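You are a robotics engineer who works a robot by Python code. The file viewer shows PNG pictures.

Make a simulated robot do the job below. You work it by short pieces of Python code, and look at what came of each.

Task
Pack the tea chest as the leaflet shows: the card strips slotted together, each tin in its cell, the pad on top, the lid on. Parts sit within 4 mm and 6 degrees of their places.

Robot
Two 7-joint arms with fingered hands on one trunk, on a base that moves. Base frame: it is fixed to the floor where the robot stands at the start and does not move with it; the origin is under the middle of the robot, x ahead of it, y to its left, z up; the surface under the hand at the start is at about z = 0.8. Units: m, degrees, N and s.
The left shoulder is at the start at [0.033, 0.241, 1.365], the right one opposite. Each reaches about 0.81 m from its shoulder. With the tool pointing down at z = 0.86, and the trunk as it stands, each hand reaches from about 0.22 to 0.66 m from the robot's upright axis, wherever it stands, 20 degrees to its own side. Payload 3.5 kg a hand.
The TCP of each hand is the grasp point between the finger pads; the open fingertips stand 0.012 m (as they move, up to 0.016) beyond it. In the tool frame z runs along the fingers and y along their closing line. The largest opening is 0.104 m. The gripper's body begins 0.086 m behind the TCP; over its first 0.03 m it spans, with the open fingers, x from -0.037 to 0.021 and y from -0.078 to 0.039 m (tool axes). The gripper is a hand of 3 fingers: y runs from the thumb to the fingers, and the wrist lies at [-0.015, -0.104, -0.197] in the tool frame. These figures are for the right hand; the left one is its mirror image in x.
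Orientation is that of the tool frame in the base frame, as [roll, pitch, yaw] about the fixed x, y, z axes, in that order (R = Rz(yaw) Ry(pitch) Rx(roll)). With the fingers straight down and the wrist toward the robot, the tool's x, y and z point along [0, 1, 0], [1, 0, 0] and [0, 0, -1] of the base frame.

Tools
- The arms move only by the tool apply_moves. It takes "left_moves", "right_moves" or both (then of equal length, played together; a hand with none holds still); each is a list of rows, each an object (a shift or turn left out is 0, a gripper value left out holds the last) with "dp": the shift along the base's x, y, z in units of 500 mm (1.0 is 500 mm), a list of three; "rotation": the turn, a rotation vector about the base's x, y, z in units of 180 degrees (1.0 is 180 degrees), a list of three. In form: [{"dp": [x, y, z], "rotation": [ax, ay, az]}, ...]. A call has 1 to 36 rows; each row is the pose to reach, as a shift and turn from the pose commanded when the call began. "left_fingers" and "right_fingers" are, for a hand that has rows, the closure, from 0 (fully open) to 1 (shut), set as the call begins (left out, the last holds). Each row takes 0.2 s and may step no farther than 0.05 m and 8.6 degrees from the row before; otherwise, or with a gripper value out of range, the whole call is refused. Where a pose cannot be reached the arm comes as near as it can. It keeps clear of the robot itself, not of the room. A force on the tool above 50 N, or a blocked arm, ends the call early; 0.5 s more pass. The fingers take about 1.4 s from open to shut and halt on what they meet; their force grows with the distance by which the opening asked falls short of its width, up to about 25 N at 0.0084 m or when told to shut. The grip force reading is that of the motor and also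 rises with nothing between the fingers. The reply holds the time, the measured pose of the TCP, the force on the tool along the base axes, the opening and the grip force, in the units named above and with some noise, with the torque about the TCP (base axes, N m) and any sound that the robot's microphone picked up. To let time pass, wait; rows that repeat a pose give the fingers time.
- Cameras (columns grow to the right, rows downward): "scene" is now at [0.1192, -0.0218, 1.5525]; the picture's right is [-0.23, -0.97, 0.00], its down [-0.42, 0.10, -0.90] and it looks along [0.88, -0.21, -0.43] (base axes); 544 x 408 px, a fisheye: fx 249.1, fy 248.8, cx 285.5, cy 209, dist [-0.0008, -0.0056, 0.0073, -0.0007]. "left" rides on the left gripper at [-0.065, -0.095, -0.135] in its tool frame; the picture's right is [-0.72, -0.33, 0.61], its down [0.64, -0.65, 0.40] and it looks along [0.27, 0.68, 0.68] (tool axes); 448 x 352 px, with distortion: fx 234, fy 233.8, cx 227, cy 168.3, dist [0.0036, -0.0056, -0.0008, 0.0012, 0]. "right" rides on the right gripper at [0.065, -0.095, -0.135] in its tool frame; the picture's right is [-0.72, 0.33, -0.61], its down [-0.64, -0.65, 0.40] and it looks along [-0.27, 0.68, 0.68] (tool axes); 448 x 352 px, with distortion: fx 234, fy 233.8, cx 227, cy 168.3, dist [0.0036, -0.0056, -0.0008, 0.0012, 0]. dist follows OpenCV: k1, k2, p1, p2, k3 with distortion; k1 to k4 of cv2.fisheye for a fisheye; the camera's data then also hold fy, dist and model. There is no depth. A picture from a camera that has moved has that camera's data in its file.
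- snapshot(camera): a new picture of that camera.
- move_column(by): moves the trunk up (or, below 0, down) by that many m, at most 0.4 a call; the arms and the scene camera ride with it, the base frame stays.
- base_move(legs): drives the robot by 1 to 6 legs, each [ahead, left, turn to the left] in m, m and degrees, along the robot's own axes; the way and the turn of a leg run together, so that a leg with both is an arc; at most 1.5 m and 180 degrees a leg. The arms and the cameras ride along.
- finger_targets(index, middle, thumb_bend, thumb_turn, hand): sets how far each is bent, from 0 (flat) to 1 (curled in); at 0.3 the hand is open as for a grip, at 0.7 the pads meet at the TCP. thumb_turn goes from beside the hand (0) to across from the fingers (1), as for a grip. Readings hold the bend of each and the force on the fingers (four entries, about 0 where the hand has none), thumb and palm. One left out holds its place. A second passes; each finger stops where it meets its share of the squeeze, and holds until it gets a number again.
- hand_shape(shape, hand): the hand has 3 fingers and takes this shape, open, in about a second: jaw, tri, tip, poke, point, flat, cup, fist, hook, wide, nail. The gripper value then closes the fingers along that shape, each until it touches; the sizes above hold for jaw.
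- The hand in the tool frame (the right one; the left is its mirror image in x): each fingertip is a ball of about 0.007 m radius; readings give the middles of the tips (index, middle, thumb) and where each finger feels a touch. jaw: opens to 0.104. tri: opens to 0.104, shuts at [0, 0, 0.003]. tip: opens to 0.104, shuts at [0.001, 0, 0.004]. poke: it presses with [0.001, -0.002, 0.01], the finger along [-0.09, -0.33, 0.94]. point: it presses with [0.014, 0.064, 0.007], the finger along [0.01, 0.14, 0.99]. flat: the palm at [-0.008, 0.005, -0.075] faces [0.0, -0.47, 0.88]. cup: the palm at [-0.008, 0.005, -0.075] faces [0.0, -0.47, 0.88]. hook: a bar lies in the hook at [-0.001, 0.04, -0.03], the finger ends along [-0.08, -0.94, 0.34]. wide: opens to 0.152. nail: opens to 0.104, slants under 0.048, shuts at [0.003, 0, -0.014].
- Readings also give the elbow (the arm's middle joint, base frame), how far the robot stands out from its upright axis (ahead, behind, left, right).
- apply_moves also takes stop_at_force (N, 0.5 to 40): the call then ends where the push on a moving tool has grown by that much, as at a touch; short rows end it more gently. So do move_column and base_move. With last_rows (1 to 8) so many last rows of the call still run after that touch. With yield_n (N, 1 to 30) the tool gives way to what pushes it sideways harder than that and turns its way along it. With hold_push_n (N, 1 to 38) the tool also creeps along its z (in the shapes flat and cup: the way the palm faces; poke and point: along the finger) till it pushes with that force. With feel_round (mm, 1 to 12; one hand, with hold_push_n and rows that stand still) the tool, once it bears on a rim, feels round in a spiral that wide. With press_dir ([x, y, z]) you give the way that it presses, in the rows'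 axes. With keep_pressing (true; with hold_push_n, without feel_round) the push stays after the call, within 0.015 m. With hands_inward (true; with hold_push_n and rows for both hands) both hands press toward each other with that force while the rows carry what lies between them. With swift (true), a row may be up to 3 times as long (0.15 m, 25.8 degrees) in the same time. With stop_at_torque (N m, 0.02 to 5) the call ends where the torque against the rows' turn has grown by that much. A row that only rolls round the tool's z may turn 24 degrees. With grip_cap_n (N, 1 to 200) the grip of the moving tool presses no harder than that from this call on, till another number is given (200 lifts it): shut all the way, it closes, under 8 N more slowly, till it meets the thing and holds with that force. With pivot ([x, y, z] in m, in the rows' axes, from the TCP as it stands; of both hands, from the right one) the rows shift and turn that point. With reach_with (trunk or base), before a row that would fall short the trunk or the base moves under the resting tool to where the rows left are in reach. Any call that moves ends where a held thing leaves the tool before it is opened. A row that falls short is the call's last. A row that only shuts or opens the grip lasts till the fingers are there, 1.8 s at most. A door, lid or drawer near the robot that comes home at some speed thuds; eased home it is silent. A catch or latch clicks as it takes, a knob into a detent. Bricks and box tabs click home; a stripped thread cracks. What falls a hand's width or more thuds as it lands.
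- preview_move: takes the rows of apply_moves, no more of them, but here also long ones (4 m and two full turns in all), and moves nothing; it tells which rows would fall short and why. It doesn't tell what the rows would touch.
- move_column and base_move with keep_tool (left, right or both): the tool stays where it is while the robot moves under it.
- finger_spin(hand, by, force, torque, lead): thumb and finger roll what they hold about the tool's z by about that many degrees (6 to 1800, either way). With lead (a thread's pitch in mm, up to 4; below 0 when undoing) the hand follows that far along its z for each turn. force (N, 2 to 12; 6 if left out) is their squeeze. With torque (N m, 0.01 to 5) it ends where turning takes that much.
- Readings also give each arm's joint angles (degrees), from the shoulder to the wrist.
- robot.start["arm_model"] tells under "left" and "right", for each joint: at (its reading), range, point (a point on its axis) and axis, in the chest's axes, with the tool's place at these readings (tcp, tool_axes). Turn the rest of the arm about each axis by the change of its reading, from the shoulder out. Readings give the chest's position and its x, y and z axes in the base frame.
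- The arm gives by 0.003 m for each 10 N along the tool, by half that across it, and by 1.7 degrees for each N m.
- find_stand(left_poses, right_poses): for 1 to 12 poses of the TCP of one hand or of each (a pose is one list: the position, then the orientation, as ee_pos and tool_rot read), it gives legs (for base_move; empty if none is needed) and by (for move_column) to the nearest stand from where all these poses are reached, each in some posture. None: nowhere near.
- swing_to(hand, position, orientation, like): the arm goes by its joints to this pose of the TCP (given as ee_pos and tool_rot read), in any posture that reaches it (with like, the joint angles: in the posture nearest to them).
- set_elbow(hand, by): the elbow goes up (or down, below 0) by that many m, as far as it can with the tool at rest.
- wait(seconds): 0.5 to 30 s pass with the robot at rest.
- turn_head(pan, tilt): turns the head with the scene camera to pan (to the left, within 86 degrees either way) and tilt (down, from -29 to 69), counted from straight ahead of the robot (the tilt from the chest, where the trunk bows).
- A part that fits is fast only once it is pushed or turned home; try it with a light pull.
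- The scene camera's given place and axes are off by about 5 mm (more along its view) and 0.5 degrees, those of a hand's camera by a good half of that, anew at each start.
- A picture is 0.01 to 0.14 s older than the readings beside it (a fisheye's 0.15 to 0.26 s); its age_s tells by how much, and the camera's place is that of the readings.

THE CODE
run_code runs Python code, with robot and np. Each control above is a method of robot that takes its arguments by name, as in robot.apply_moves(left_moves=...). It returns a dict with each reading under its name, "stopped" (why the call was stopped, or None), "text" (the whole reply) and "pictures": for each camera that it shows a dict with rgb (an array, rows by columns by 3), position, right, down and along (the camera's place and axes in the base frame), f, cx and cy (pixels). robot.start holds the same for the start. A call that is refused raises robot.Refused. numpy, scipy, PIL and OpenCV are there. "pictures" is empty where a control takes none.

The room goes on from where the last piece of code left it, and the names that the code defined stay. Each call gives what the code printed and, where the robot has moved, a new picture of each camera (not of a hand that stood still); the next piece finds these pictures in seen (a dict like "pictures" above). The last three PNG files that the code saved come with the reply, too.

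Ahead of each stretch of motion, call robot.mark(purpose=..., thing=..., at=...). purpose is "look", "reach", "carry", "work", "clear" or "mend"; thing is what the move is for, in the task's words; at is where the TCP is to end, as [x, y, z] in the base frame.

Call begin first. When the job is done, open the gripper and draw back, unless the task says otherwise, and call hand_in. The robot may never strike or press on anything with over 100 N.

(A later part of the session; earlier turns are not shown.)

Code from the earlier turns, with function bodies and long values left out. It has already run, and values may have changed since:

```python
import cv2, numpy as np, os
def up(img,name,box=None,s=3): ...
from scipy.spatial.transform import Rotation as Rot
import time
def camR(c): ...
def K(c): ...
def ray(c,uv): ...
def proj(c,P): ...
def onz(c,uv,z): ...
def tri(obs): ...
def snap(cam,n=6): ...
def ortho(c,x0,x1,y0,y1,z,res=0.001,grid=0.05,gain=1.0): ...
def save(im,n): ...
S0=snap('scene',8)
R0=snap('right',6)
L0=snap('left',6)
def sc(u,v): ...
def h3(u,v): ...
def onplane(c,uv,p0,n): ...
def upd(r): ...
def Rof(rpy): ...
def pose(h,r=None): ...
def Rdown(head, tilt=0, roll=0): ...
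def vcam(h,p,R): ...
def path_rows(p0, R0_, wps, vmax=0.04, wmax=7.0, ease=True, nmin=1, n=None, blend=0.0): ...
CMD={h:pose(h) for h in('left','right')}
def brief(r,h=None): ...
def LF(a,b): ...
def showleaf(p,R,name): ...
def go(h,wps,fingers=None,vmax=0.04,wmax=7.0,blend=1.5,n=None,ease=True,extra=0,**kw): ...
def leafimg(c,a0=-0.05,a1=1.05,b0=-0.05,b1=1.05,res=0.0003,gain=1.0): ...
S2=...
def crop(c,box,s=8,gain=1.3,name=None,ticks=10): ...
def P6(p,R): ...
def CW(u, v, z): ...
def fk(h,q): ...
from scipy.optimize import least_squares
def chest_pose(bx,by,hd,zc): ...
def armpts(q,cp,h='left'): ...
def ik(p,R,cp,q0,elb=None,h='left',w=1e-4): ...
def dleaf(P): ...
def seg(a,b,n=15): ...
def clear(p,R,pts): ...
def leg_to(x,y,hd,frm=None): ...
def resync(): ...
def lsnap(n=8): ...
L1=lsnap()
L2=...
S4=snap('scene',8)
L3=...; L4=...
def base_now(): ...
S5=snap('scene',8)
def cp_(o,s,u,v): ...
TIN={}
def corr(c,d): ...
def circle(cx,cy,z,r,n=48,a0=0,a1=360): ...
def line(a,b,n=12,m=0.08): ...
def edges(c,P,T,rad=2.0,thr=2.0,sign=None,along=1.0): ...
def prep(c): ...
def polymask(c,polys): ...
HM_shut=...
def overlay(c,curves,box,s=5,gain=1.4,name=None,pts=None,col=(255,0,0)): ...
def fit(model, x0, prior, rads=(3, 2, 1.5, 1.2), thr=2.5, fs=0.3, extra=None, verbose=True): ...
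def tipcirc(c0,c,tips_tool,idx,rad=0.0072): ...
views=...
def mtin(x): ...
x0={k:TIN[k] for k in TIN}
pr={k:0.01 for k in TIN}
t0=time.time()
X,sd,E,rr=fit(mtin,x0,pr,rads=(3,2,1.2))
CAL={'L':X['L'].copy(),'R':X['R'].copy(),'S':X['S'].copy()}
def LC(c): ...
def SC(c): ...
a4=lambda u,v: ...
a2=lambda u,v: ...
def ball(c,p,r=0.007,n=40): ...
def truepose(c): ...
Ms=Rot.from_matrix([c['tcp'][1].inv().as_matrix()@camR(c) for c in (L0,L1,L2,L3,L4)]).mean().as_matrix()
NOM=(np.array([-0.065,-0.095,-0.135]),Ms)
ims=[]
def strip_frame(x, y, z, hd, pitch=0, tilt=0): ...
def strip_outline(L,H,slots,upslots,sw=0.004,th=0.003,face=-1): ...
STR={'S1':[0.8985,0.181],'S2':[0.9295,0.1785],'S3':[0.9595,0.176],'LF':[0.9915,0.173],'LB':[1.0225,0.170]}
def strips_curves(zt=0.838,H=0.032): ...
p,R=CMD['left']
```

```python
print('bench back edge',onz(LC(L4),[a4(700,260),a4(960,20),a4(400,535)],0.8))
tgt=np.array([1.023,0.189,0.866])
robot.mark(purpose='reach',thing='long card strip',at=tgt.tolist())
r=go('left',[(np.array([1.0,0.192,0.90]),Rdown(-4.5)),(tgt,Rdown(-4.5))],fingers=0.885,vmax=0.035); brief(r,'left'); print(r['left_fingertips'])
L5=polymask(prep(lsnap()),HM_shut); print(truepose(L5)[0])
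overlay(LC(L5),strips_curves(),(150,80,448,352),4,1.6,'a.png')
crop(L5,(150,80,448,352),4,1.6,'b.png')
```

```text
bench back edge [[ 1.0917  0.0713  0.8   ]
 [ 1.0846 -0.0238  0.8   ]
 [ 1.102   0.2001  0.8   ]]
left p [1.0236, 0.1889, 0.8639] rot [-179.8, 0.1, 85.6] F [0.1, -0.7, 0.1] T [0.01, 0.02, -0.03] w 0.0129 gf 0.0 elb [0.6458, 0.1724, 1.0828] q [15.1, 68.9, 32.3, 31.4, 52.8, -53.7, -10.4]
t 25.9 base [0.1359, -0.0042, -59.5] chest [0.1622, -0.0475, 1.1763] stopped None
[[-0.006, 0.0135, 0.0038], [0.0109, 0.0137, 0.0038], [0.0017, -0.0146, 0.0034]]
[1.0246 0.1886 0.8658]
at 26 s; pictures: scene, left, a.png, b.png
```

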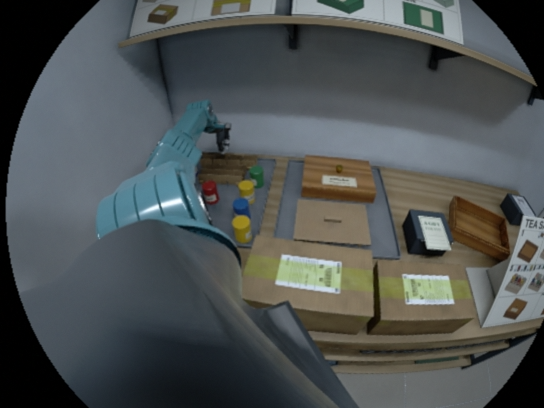

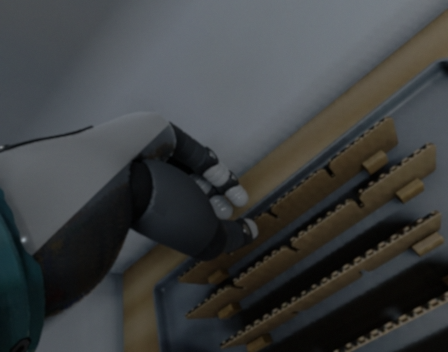

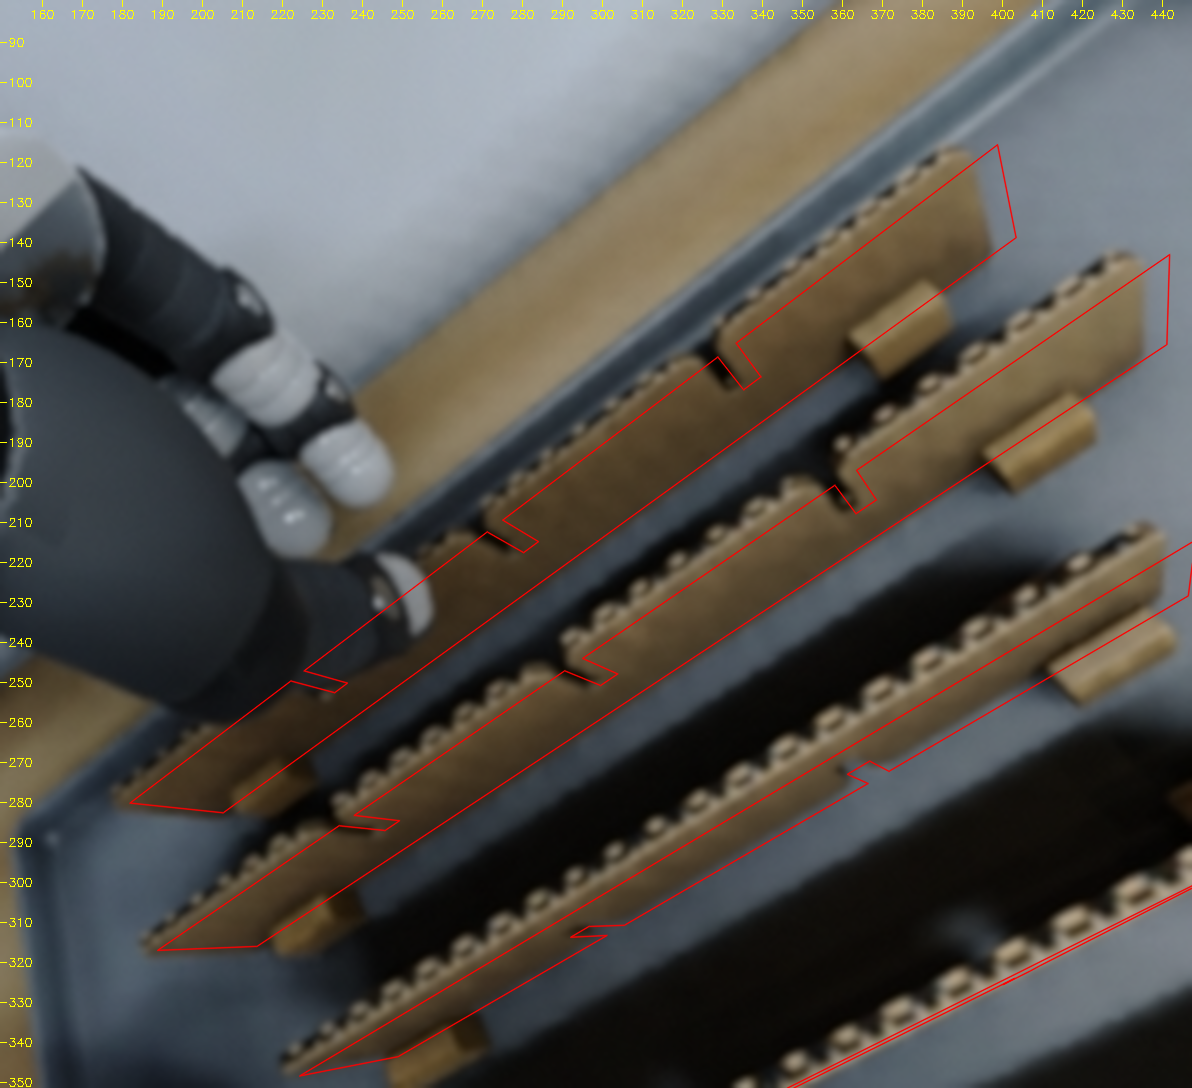

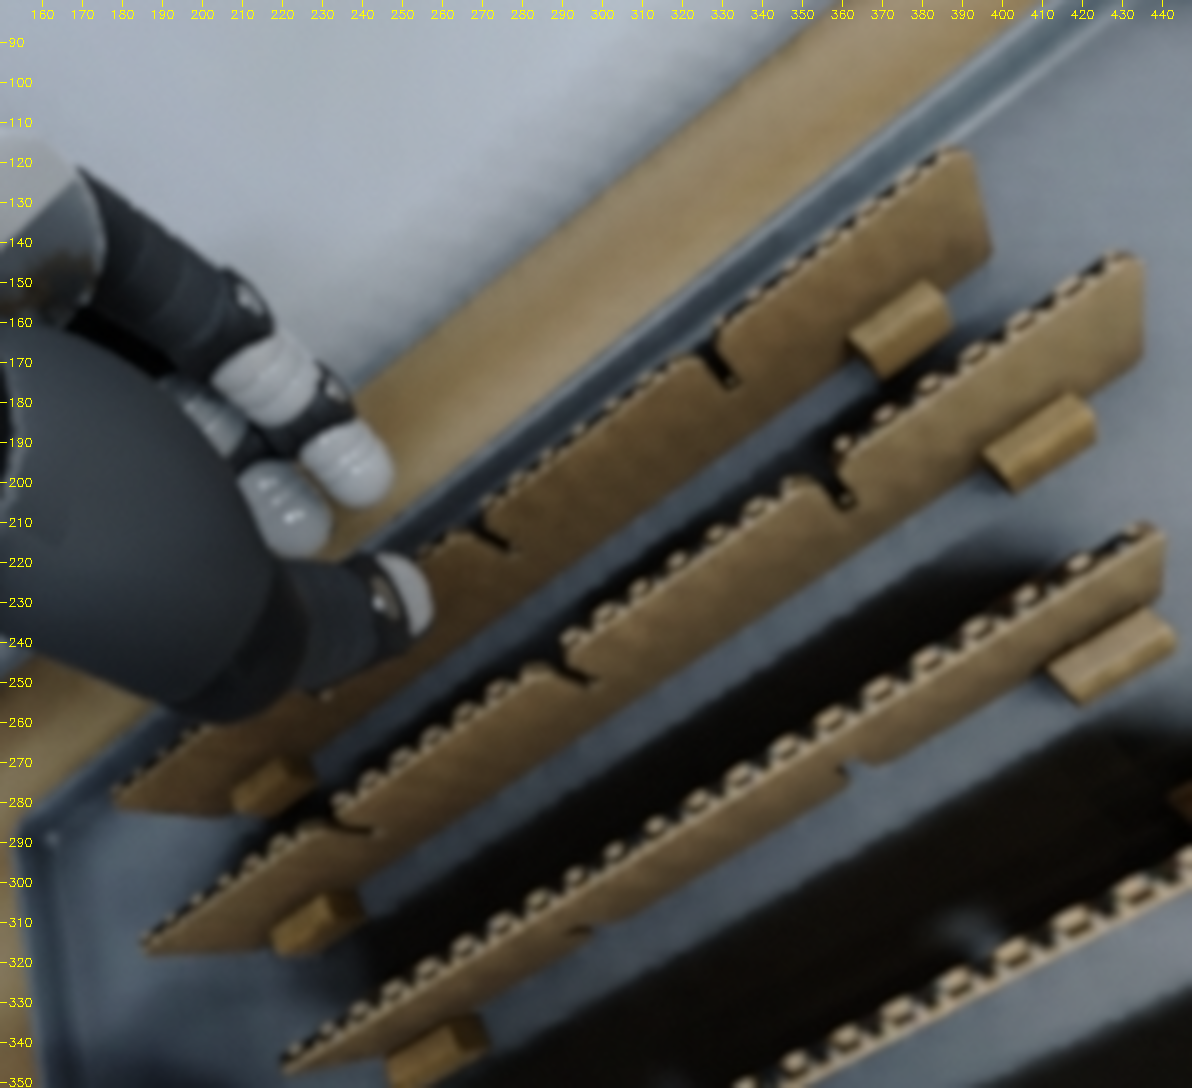

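```python
b5=lambda u,v:cp_((150,80),4,u,v)
PTS=[ # (view, strip, l-index, kind, pixel)
(L5,'LB',-1,'slot',b5(733,383)),(L5,'LB',0,'slot',b5(505,546)),(L5,'LF',-1,'slot',b5(848,503)),(L5,'LF',0,'slot',b5(590,681)),(L5,'LF',1,'slot',b5(368,830)),
(L4,'LB',-1,'slot',a4(690,438)),(L4,'LB',0,'slot',a4(533,577)),(L4,'LF',-1,'slot',a4(757,505)),(L4,'LF',0,'slot',a4(580,652))]
def sloc(x,k):
    return strip_frame(x['p'+k][0],x['p'+k][1],x['zt'],x['hd']+x['p'+k][2])
def tipmodel(c,cc,x,which=(0,1,2)):
    p,R=truepose(c); out=[]
    for i in which:
        t=p+R.apply(c['rd']['left_fingertips'][i]); d=t-cc['position']; d/=np.linalg.norm(d)
        u=cc['right']-(cc['right']@d)*d; u/=np.linalg.norm(u); v=np.cross(d,u)
        a=np.radians(np.linspace(*{0:(-10,110),1:(10,130),2:(-70,20)}[i],10))
        out.append((t+x['rt']*(np.outer(np.cos(a),u)+np.outer(np.sin(a),v)),np.outer(-np.sin(a),u)+np.outer(np.cos(a),v)))
    return np.vstack([a for a,b in out]),np.vstack([b for a,b in out])
def mstr(x):
    out=[]
    for vn,c in (('L4',L4),('L5',L5),('L2',L2)):
        cc=corr(c,x['L']+x['d'+vn]); segs=[]
        for k in STR:
            if vn=='L5' and k in('S1','S2'): continue
            o,R=sloc(x,k); L=x['LS'] if k[0]=='S' else x['LL']; H=x['H']; n=-0.0015
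            f=lambda a,b,n=n:o+R.apply([n,a,b])
            if not(vn=='L2' and k in('S2','S3')): segs.append(line(f(-L/2,0),f(-L/2,-H*(0.6 if k[0]=='S' else 1)),6,0.2))
            if vn=='L5' or (vn=='L4' and k=='S1'): segs.append(line(f(L/2,0),f(L/2,-H),5,0.2))
            if (vn=='L5') or (vn=='L4' and k in('S1','S2','S3')) or (vn=='L2' and k=='S1'):
                for a,b in ([(-.055,-.035),(-.02,.02),(.035,.052)] if k[0]=='S' else [(-.075,0.07)]): segs.append(line(f(a,-H),f(b,-H),14 if b-a>.1 else 4))
            if (vn=='L5' and k=='LB') : segs.append(line(f(-L/2,0,0.0015),f(-.06,0,0.0015),8)); segs.append(line(f(-.05,0,0.0015),f(-.005,0,0.0015),8))
        out.append((cc,np.vstack([a for a,b in segs]),np.vstack([b for a,b in segs]),0.7))
        c2=corr(c,x['L']); c2.pop('mask'); out.append((c2,*tipmodel(c,c2,x),0.5))
    return out
def exs(x):
    o=[]
    for c,k,i,kind,q in PTS:
        vn='L4' if c is L4 else 'L5'; oo,R=sloc(x,k)
        o.append((proj(corr(c,x['L']+x['d'+vn]),oo+R.apply([-0.0015,i*x['pitch'],-x['sd']]))[0]-q)/0.5)
    for k,q4,q2,i in [('S1',(916,885),(392,843),-.5),('S1',(697,1042),(276,931),.5),('S2',(825,773),(356,785),-.5),('S2',(627,919),(245,872),.5),('S3',(745,675),(324,732),-.5),('S3',(567,817),(219,816),.5)]:
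        oo,R=sloc(x,k); P=oo+R.apply([-0.0015,i*x['pitch'],-x['sd2']])
        o.append((proj(corr(L4,x['L']+x['dL4']),P)[0]-a4(*q4))/0.5); o.append((proj(corr(L2,x['L']+x['dL2']),P)[0]-a2(*q2))/0.5)
    return np.concatenate(o)
x0={'p'+k:np.array(STR[k]+[0.]) for k in STR}; x0.update(zt=0.838,hd=-4.5,LS=0.161,LL=0.216,H=0.033,pitch=0.0545,sd=0.016,sd2=0.018,rt=0.0078,L=CAL['L'].copy(),dL2=np.zeros(6),dL4=np.zeros(6),dL5=np.zeros(6))
pr={'p'+k:[.004,.004,.2] for k in STR}; pr.update(zt=.004,hd=1,LS=.004,LL=.004,H=.004,pitch=.001,sd=.004,sd2=.004,rt=.0006,L=[.0012,.0012,.0015,.001,.0014,.0018])
for vn in('L2','L4','L5'): pr['d'+vn]=[.0002]*3+[.0004]*3
XS,sd,E,rr=fit(mstr,x0,pr,rads=(3,2,1.2),extra=exs,thr=2)
for k in XS: print(k,np.round(XS[k],4),np.round(sd[k],4))
print([np.median(np.abs(a)).round(2) for a in rr]); print(exs(XS)*0.5)
def strips_curves(x=None):
    x=x or XS; cur=[]
    for k in STR:
        o,R=sloc(x,k); pp=x['pitch']
        cur.append(o+R.apply(strip_outline(x['LS'],x['H'],[-pp/2,pp/2],False) if k[0]=='S' else strip_outline(x['LL'],x['H'],[-pp,0,pp],True)))
    return cur
p,R=truepose(L5)
overlay(corr(L5,XS['L']+XS['dL5']),strips_curves()+[ball(L5,p+R.apply(t),XS['rt']) for t in L5['rd']['left_fingertips']],(150,80,448,352),4,1.6,'a.png')
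```

```text
n 264 med|r| 0.136 cost 39.4
pS1 [ 0.899   0.182  -0.0286] [0.0007 0.0005 0.1421]
pS2 [ 0.9299  0.1797 -0.049 ] [0.0007 0.0005 0.1587]
pS3 [0.961  0.1776 0.0413] [0.0007 0.0005 0.1179]
pLF [0.9921 0.1756 0.0367] [0.0007 0.0005 0.1147]
pLB [1.0231 0.1735 0.0175] [0.0008 0.0005 0.1221]
zt 0.8401 0.001
hd -4.0516 0.1305
LS 0.1606 0.0005
LL 0.216 0.0007
H 0.0365 0.0004
pitch 0.0553 0.0003
sd 0.0129 0.0004
sd2 0.0204 0.0005
rt 0.0075 0.0001
L [-0.002   0.0006 -0.0003 -0.0003  0.0022 -0.0013] [0.0003 0.0003 0.0011 0.0008 0.0011 0.0016]
dL2 [ 0.0001  0.0001 -0.     -0.0002  0.0001  0.0001] [0.0002 0.0002 0.0002 0.0004 0.0004 0.0004]
dL4 [-0.0003 -0.0001  0.0001  0.0001 -0.0005 -0.0001] [0.0002 0.0002 0.0002 0.0004 0.0004 0.0004]
dL5 [ 0.0003  0.     -0.0001  0.      0.0003 -0.    ] [0.0002 0.0002 0.0002 0.0004 0.0004 0.0004]
[np.float64(0.08), np.float64(0.28), np.float64(0.07), np.float64(0.24), np.float64(0.19), np.float64(0.45)]
[-0.4108 -0.4747  0.909   0.7894  0.09   -0.0392 -0.3245  0.0511  0.4285  0.4218 -0.2232 -0.0605 -0.7671  0.1465 -0.5008  0.0423  0.0362 -0.0083
  0.1316 -0.0261 -0.1807 -0.0064 -0.1416 -0.5134 -0.7563 -0.3434 -0.012  -0.2603  0.2517  0.2051 -0.0085  0.2318 -0.0211 -0.263   0.2309  0.0713
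  0.3603  0.345  -0.0013  0.1938  0.0914  0.1669]
at 26 s; pictures: a.png
```

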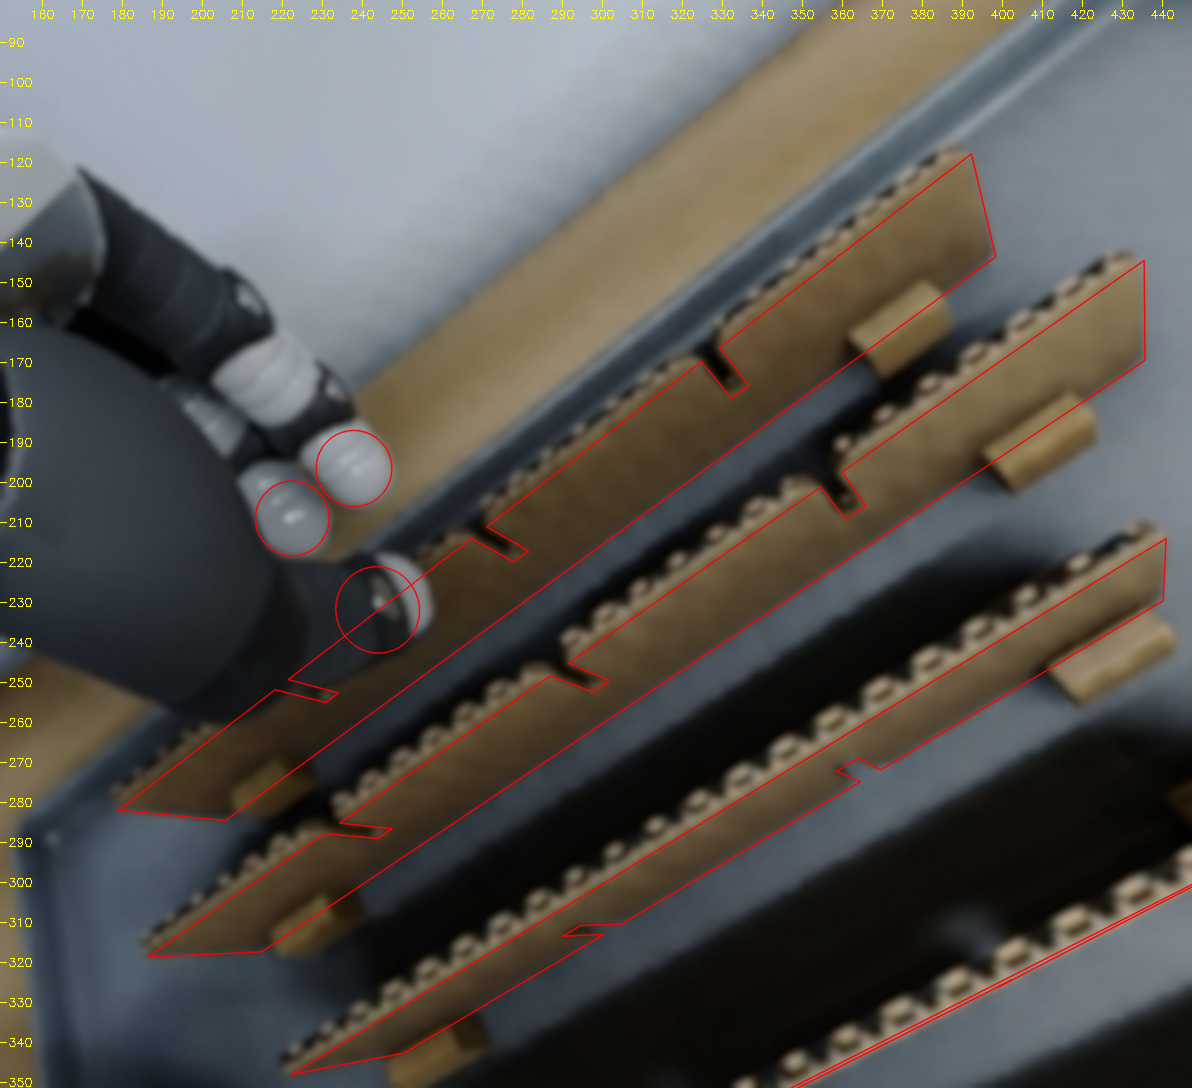

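```python
CAL['L']=XS['L'].copy()
def tp():
    c=robot.snapshot(camera='left')['pictures']['left']; return truepose(c)
def hd_of(R): y=R.apply([0,1,0]); return np.degrees(np.arctan2(y[1],y[0]))
def gotrue(wps,**kw):
    # wps are true poses (by the camera's data); commanded as the same change from the present command
    p,R=tp(); pc,Rc=CMD['left']
    return go('left',[(pc+np.array(w[0])-p,w[1]*R.inv()*Rc) for w in wps],**kw)
tgt=np.array([1.0248,0.1935,0.833])
robot.mark(purpose='reach',thing='long card strip',at=tgt.tolist())
r=gotrue([(tgt,Rdown(-4.05))],vmax=0.01,stop_at_force=4); brief(r,'left'); p,R=tp(); print(p,R.as_euler('xyz',degrees=True), r['left_fingertips'],r['left_finger forces'])
if not r['stopped']:
    r=upd(robot.apply_moves(left_moves=[{}],left_fingers=1.0,grip_cap_n=12)); brief(r,'left'); print(r['left_fingertips'],r['left_finger forces'],r['text'][-300:])
L6=polymask(prep(lsnap()),HM_shut)
overlay(LC(L6),strips_curves(),(150,80,448,352),4,1.6,'a.png')
```

```text
left p [1.0235, 0.1934, 0.8328] rot [-179.9, 0.0, 85.6] F [0.0, 0.4, 0.4] T [0.01, 0.01, 0.02] w 0.0129 gf 0.0 elb [0.6528, 0.1543, 1.0828] q [25.0, 68.4, 25.2, 20.3, 54.8, -47.9, -18.2]
t 27.9 base [0.1359, -0.0042, -59.5] chest [0.1621, -0.0484, 1.1753] stopped None
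[1.0243 0.1948 0.8336] [-179.9121   -0.0754   85.5376] [[-0.006, 0.0135, 0.0038], [0.0109, 0.0137, 0.0038], [0.0017, -0.0146, 0.0034]] [0.0, 0.0, 0.0, 0.0, 0.0, 0.1]
left p [1.0237, 0.193, 0.8324] rot [-179.9, 0.0, 85.6] F [1.8, -1.6, 0.5] T [-0.04, 0.01, -0.03] w 0.0001 gf 11.9 elb [0.6519, 0.1545, 1.0824] q [26.0, 68.4, 24.8, 19.5, 54.7, -47.7, -18.7]
t 29.4 base [0.1359, -0.0042, -59.5] chest [0.162, -0.0484, 1.1754] stopped None
[[-0.0065, 0.0049, 0.0035], [0.0114, 0.0061, 0.0044], [-0.0001, -0.0073, 0.0018]] [7.7, 3.4, 0.0, 0.0, 9.8, 0.0] [0.0, 0.0]
trunk travel left (down, up): [-0.269, 0.485]
robot x, y, heading: [0.1359, -0.0042, -59.5]
stands out: [0.321, 0.24, 0.916, 0.528]
chest position: [0.162, -0.0484, 1.1754]
chest axes: [[0.4986, -0.853, -0.1545], [0.8633, 0.5046, 0.0], [0.078, -0.1334, 0.988]]
head pan, tilt: [62.0, 44.9]
at 29 s; pictures: scene, left, a.png
```

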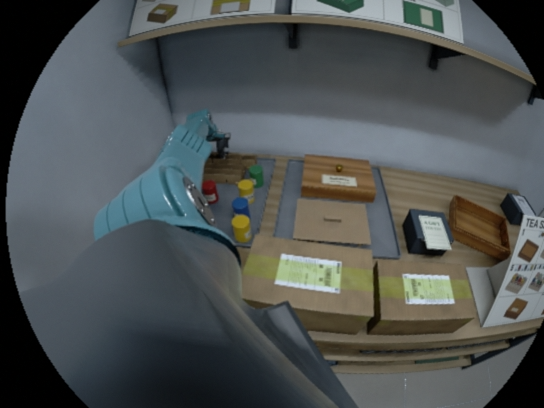

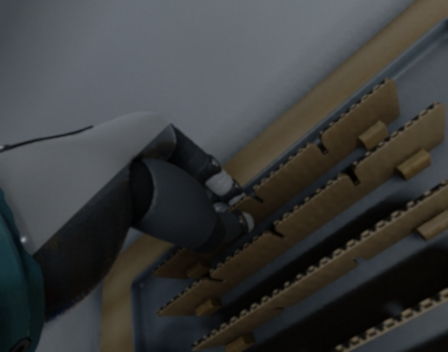

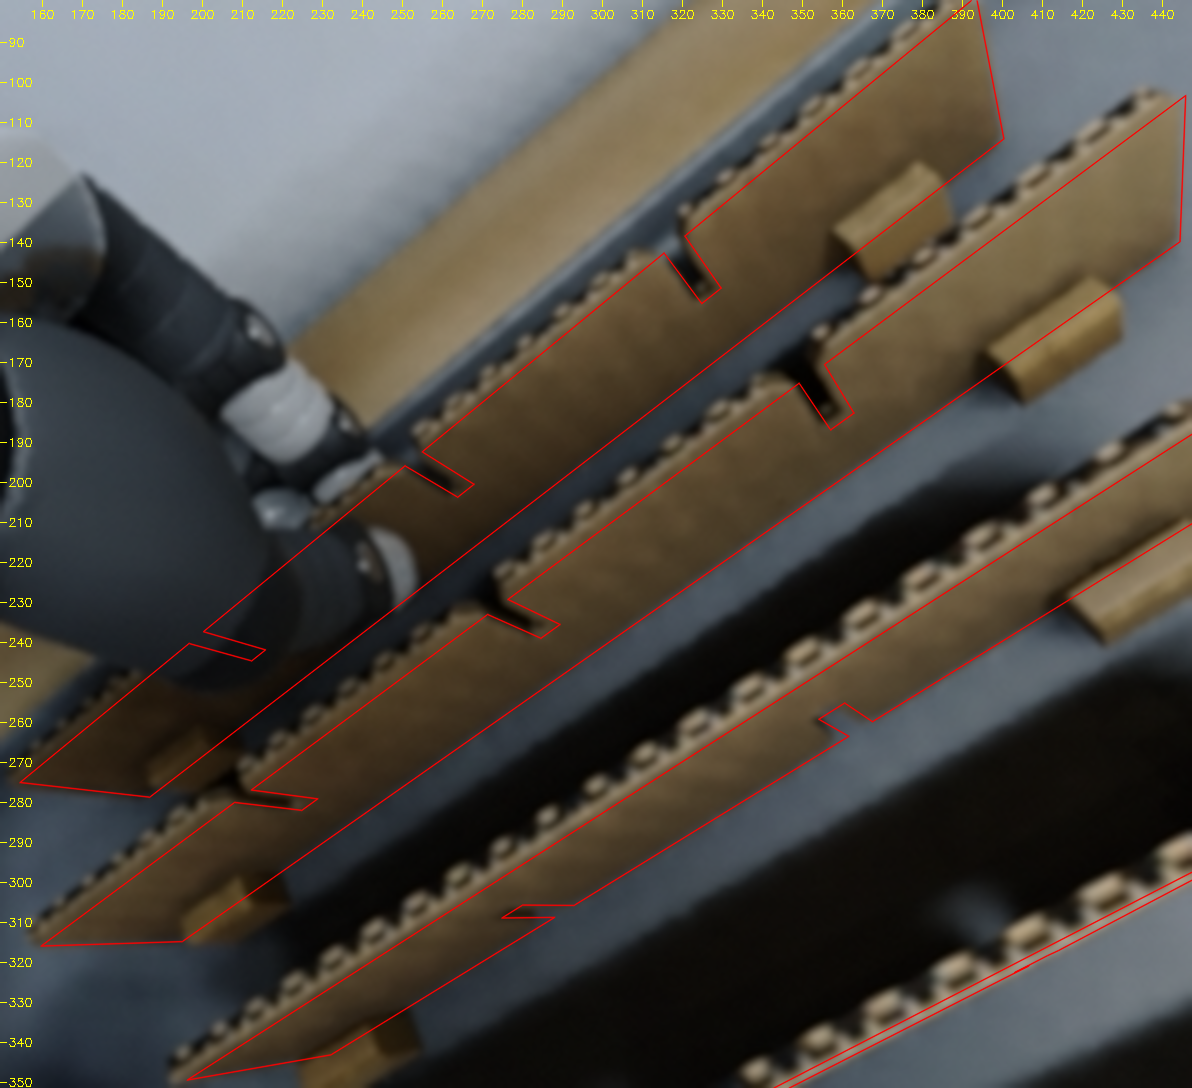

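```python
p,R=CMD['left']
wps=[(p+[0,0,0.03],R),(p+[-0.01,-0.005,0.085],R),(np.array([0.90,0.02,0.96]),Rdown(-15)),(np.array([0.79,-0.22,0.96]),Rdown(-29.5))]
robot.mark(purpose='carry',thing='long card strip',at=wps[-1][0].tolist())
r=go('left',wps[:1],vmax=0.012); brief(r,'left')
r=go('left',wps[1:],blend=2); brief(r,'left');print(r['left_fingertips'],r['left_finger forces'])
L7=polymask(prep(lsnap()),HM_shut)
crop(L7,(130,40,448,320),4,1.4,'a.png')
```

```text
left p [1.0222, 0.1946, 0.8625] rot [-179.9, 0.0, 85.6] F [0.3, -0.2, 0.2] T [0.02, -0.05, 0.02] w 0.0001 gf 12.2 elb [0.6434, 0.1745, 1.0834] q [12.7, 69.6, 32.0, 31.1, 55.7, -53.0, -10.7]
t 30.7 base [0.1359, -0.0042, -59.5] chest [0.1619, -0.0483, 1.1754] stopped None
left p [0.7898, -0.2195, 0.9595] rot [180.0, 0.0, 60.3] F [0.0, 0.2, 0.2] T [0.02, -0.02, 0.02] w 0.0004 gf 12.2 elb [0.6567, 0.1059, 1.0612] q [40.0, 62.5, -17.4, 107.6, 41.6, -89.0, 50.0]
t 34.3 base [0.1359, -0.0042, -59.5] chest [0.1631, -0.0479, 1.1754] stopped None
[[-0.0065, 0.0049, 0.0035], [0.0111, 0.006, 0.0027], [-0.0001, -0.0073, 0.0018]] [7.0, 3.5, 0.0, 0.0, 10.6, 0.0]
at 34 s; pictures: scene, left, a.png
```

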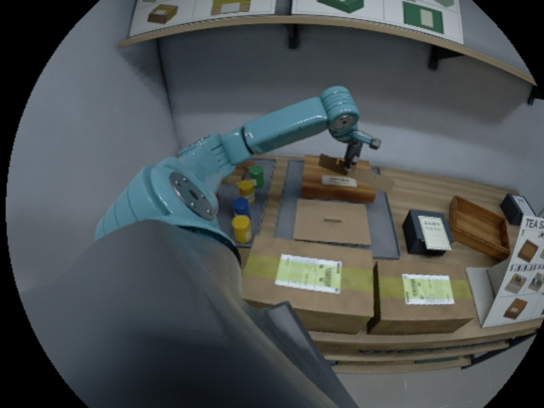

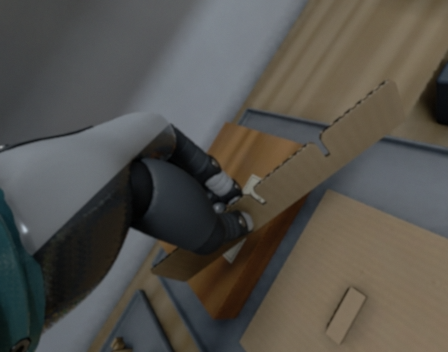

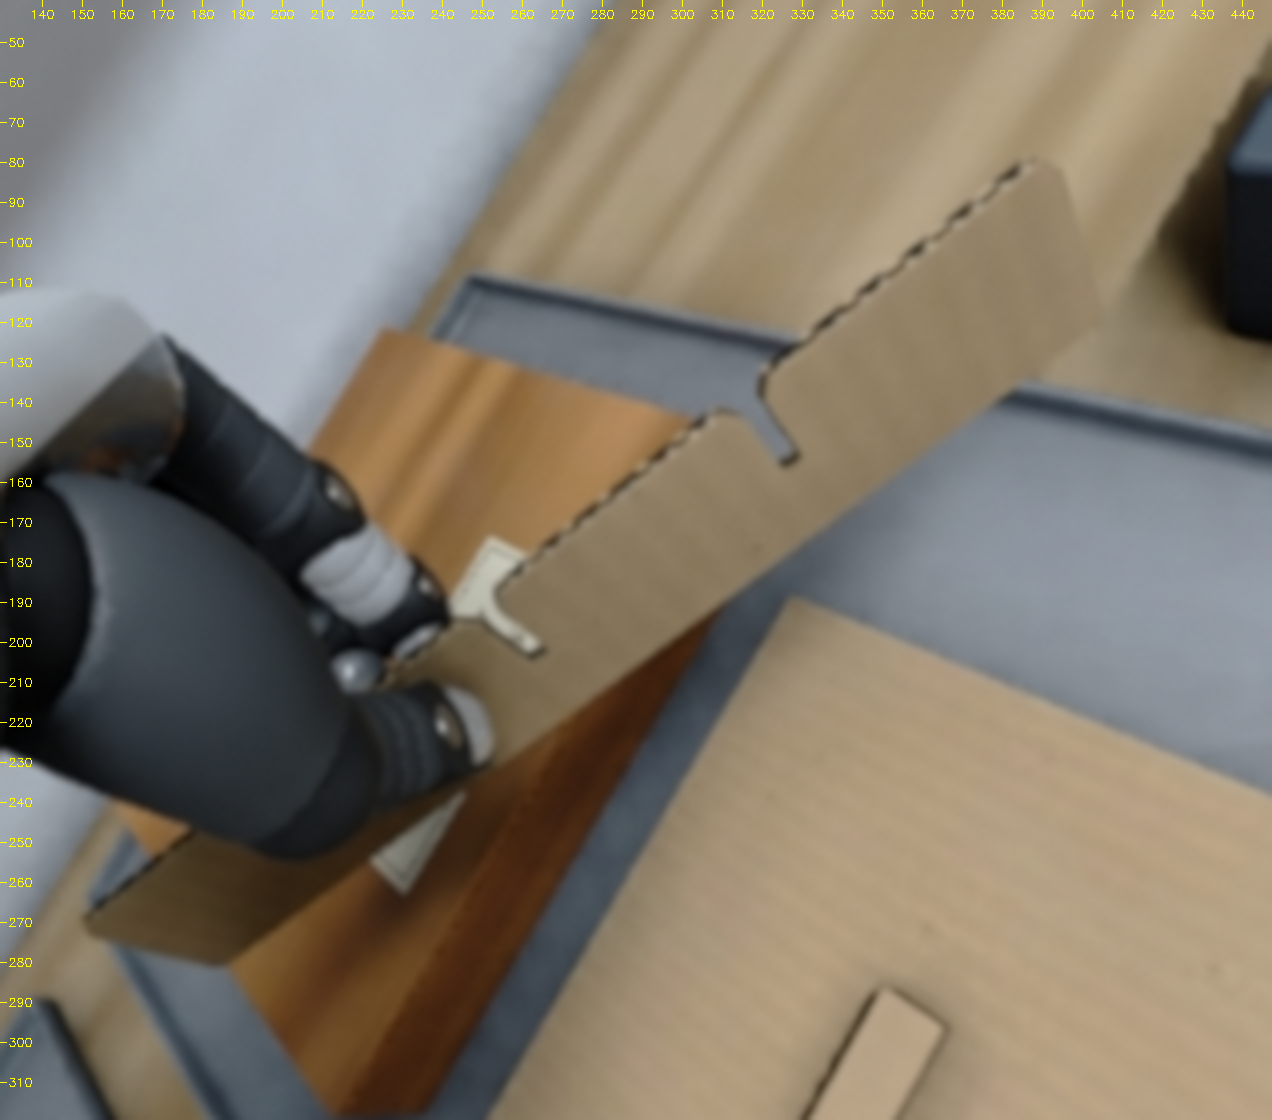

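```python
S6=snap('scene',6)
lg=leg_to(0.10,-0.45,-60); print(lg)
robot.mark(purpose='carry',thing='long card strip',at=[0.755,-0.67,0.96])
r=upd(robot.base_move(legs=[lg])); resync(); brief(r,'left'); print(base_now(),r['text'][:200])
L8=polymask(prep(lsnap()),HM_shut); S7=snap('scene',6)
crop(L8,(130,40,448,352),4,1.5,'a.png')
crop(S7,(200,80,500,330),4,1.3,'b.png')
```

```text
[0.3701205795100467, -0.2563978830089318, -0.30651613179947645]
left p [0.7544, -0.6657, 0.9585] rot [-179.9, 0.1, 60.2] F [-1.3, 0.1, -0.4] T [0.05, 0.01, 0.0] w 0.0 gf 12.2 elb [0.6229, -0.3417, 1.0588] q [39.7, 62.6, -17.2, 107.8, 41.7, -88.9, 50.2]
t 37.3 base [0.1011, -0.4434, -59.8] chest [0.1278, -0.4928, 1.1761] stopped None
[  0.1006  -0.4459 -59.8855] time_s: 37.3
left_ee_pos: [0.7544, -0.6657, 0.9585]
left_tool_rot: [-179.9, 0.1, 60.2]
left_ft_force: [-1.3, 0.1, -0.4]
left_torque: [0.05, 0.01, 0.0]
left_grip_width: 0.0
left_finger_force: 12.2
left
at 37 s; pictures: scene, right, left, a.png, b.png
```

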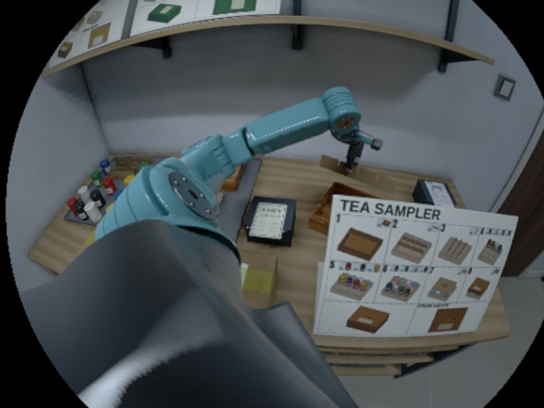

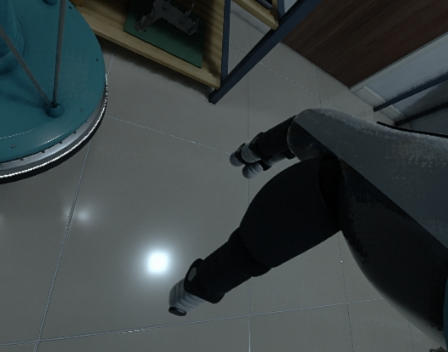

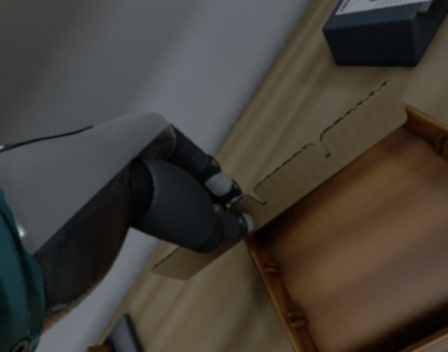

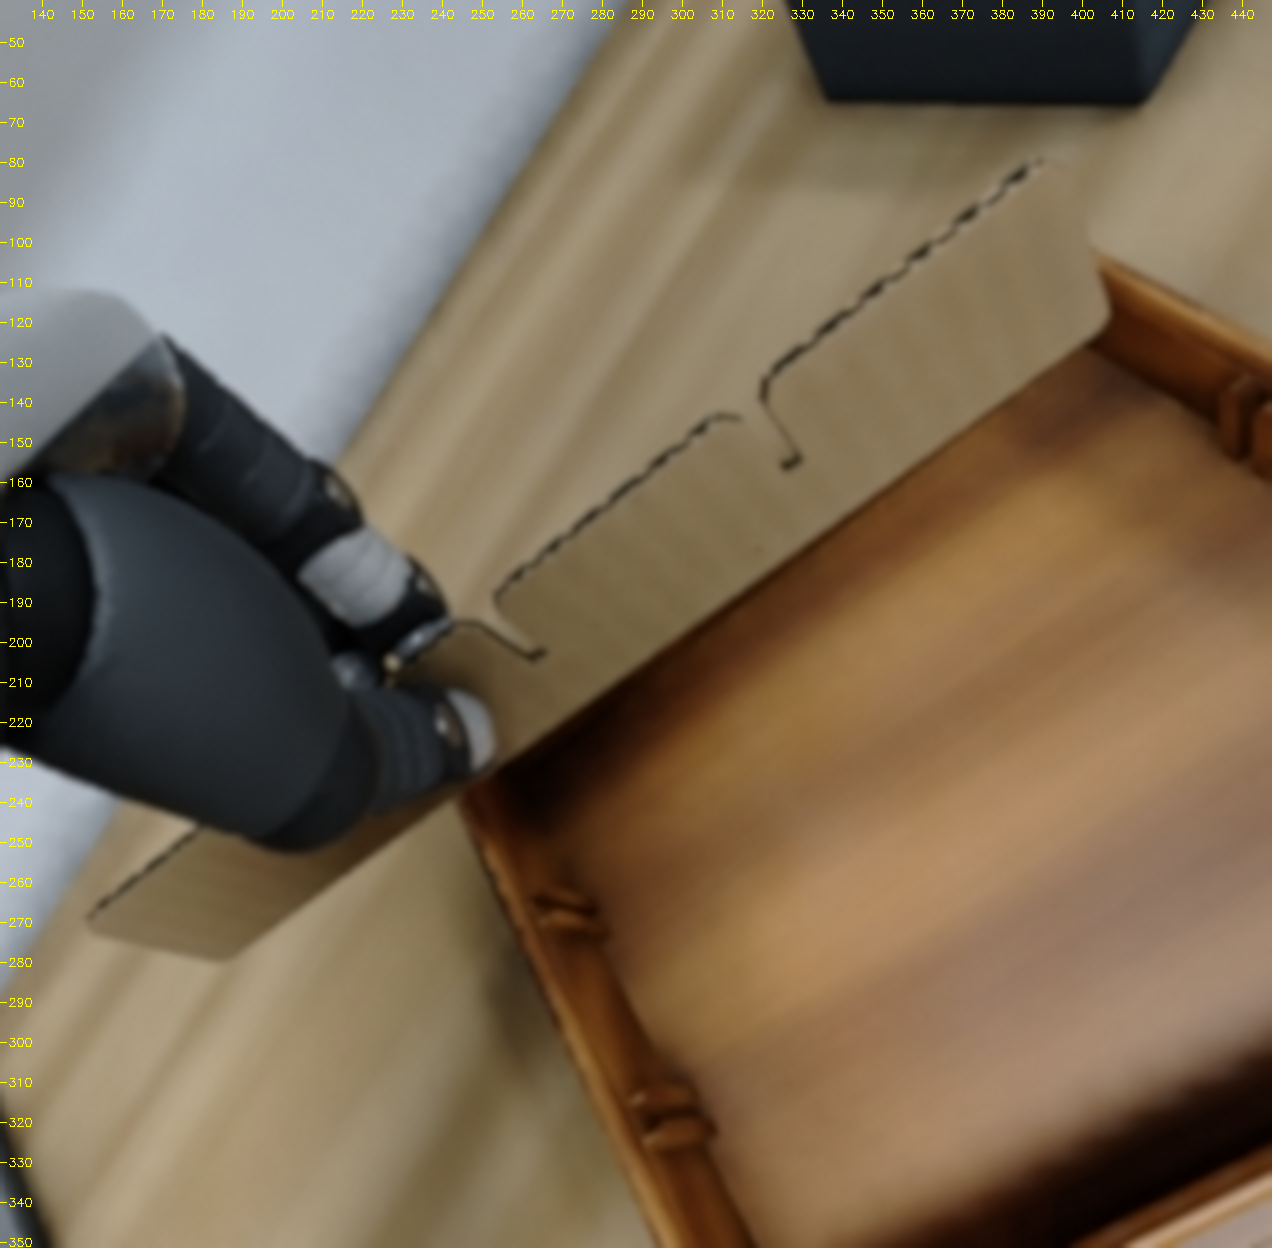

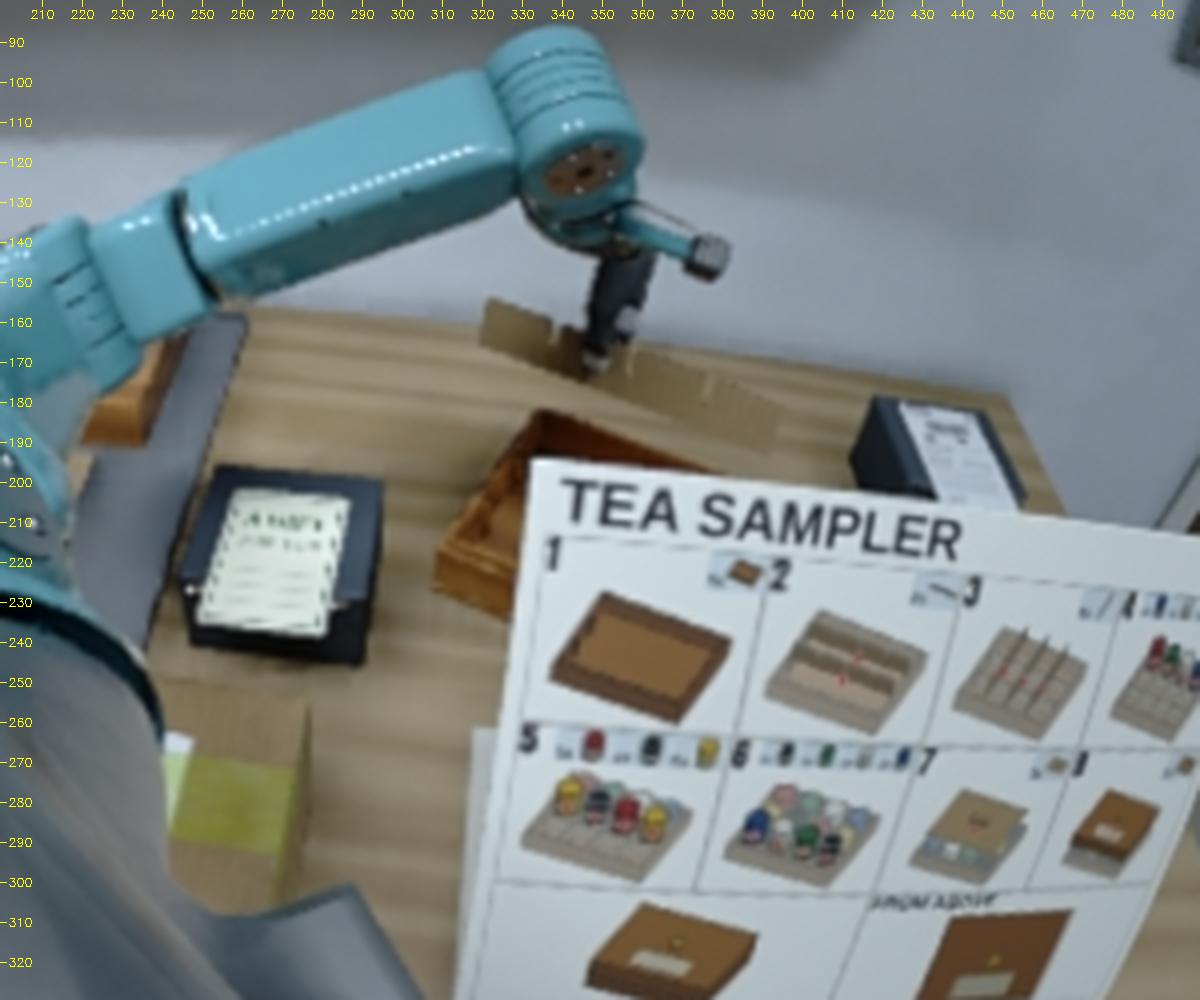

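```python
def cframe(x):
    R=Rot.from_euler('z',x['c'][2],degrees=True); o=np.array([x['c'][0],x['c'][1],0])
    return lambda u,v,z: o+R.apply([u,v,z])
def rect(f,a,b,z): return np.array([f(a,b,z),f(a,-b,z),f(-a,-b,z),f(-a,b,z),f(a,b,z)])
def chest_curves(x):
    f=cframe(x); a,b=x['ai'],x['bi']
    cur=[rect(f,a,b,x['zt']),rect(f,a+x['tl'],b+x['tl'],x['zt']),rect(f,a+x['tw'],b+x['tw'],x['zs']),rect(f,a+x['tw'],b+x['tw'],x['z0']),rect(f,a,b,x['zf'])]
    for su in(-1,1):
        for sv in(-1,1):
            u=su*x['pitch']/2
            cur.append(np.array([f(u,sv*b,x['zr']),f(u,sv*(b-0.005),x['zr']),f(u,sv*(b-0.005),x['zf'])]))
    return cur
XC=dict(c=np.array([0.712,-0.703,-29.5]),ai=0.082,bi=0.1095,tl=0.003,tw=0.007,zt=0.85,zs=0.842,z0=0.8,zf=0.806,zr=0.836,pitch=0.055)
S4=prep(S4);S6=prep(S6);S7=prep(S7)
def showchest(x,vs,name):
    ims=[]
    for c,box,s in vs:
        im=overlay(c,chest_curves(x),box,s,1.7); ims.append(im)
    H=max(i.shape[0] for i in ims); save(np.hstack([np.pad(i,((0,H-i.shape[0]),(0,4),(0,0))) for i in ims]),name)
RC=lambda c: corr(c,CAL['R'])
showchest(XC,[(LC(L8),(230,80,448,352),5)],'a.png')
showchest(XC,[(LC(L1),(195,65,295,165),8),(RC(R0),(255,240,345,340),8)],'b.png')
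showchest(XC,[(SC(S4),(425,220,495,290),9),(SC(S6),(440,190,520,270),9)],'c.png')
```

```text
at 37 s; pictures: a.png, b.png, c.png
```

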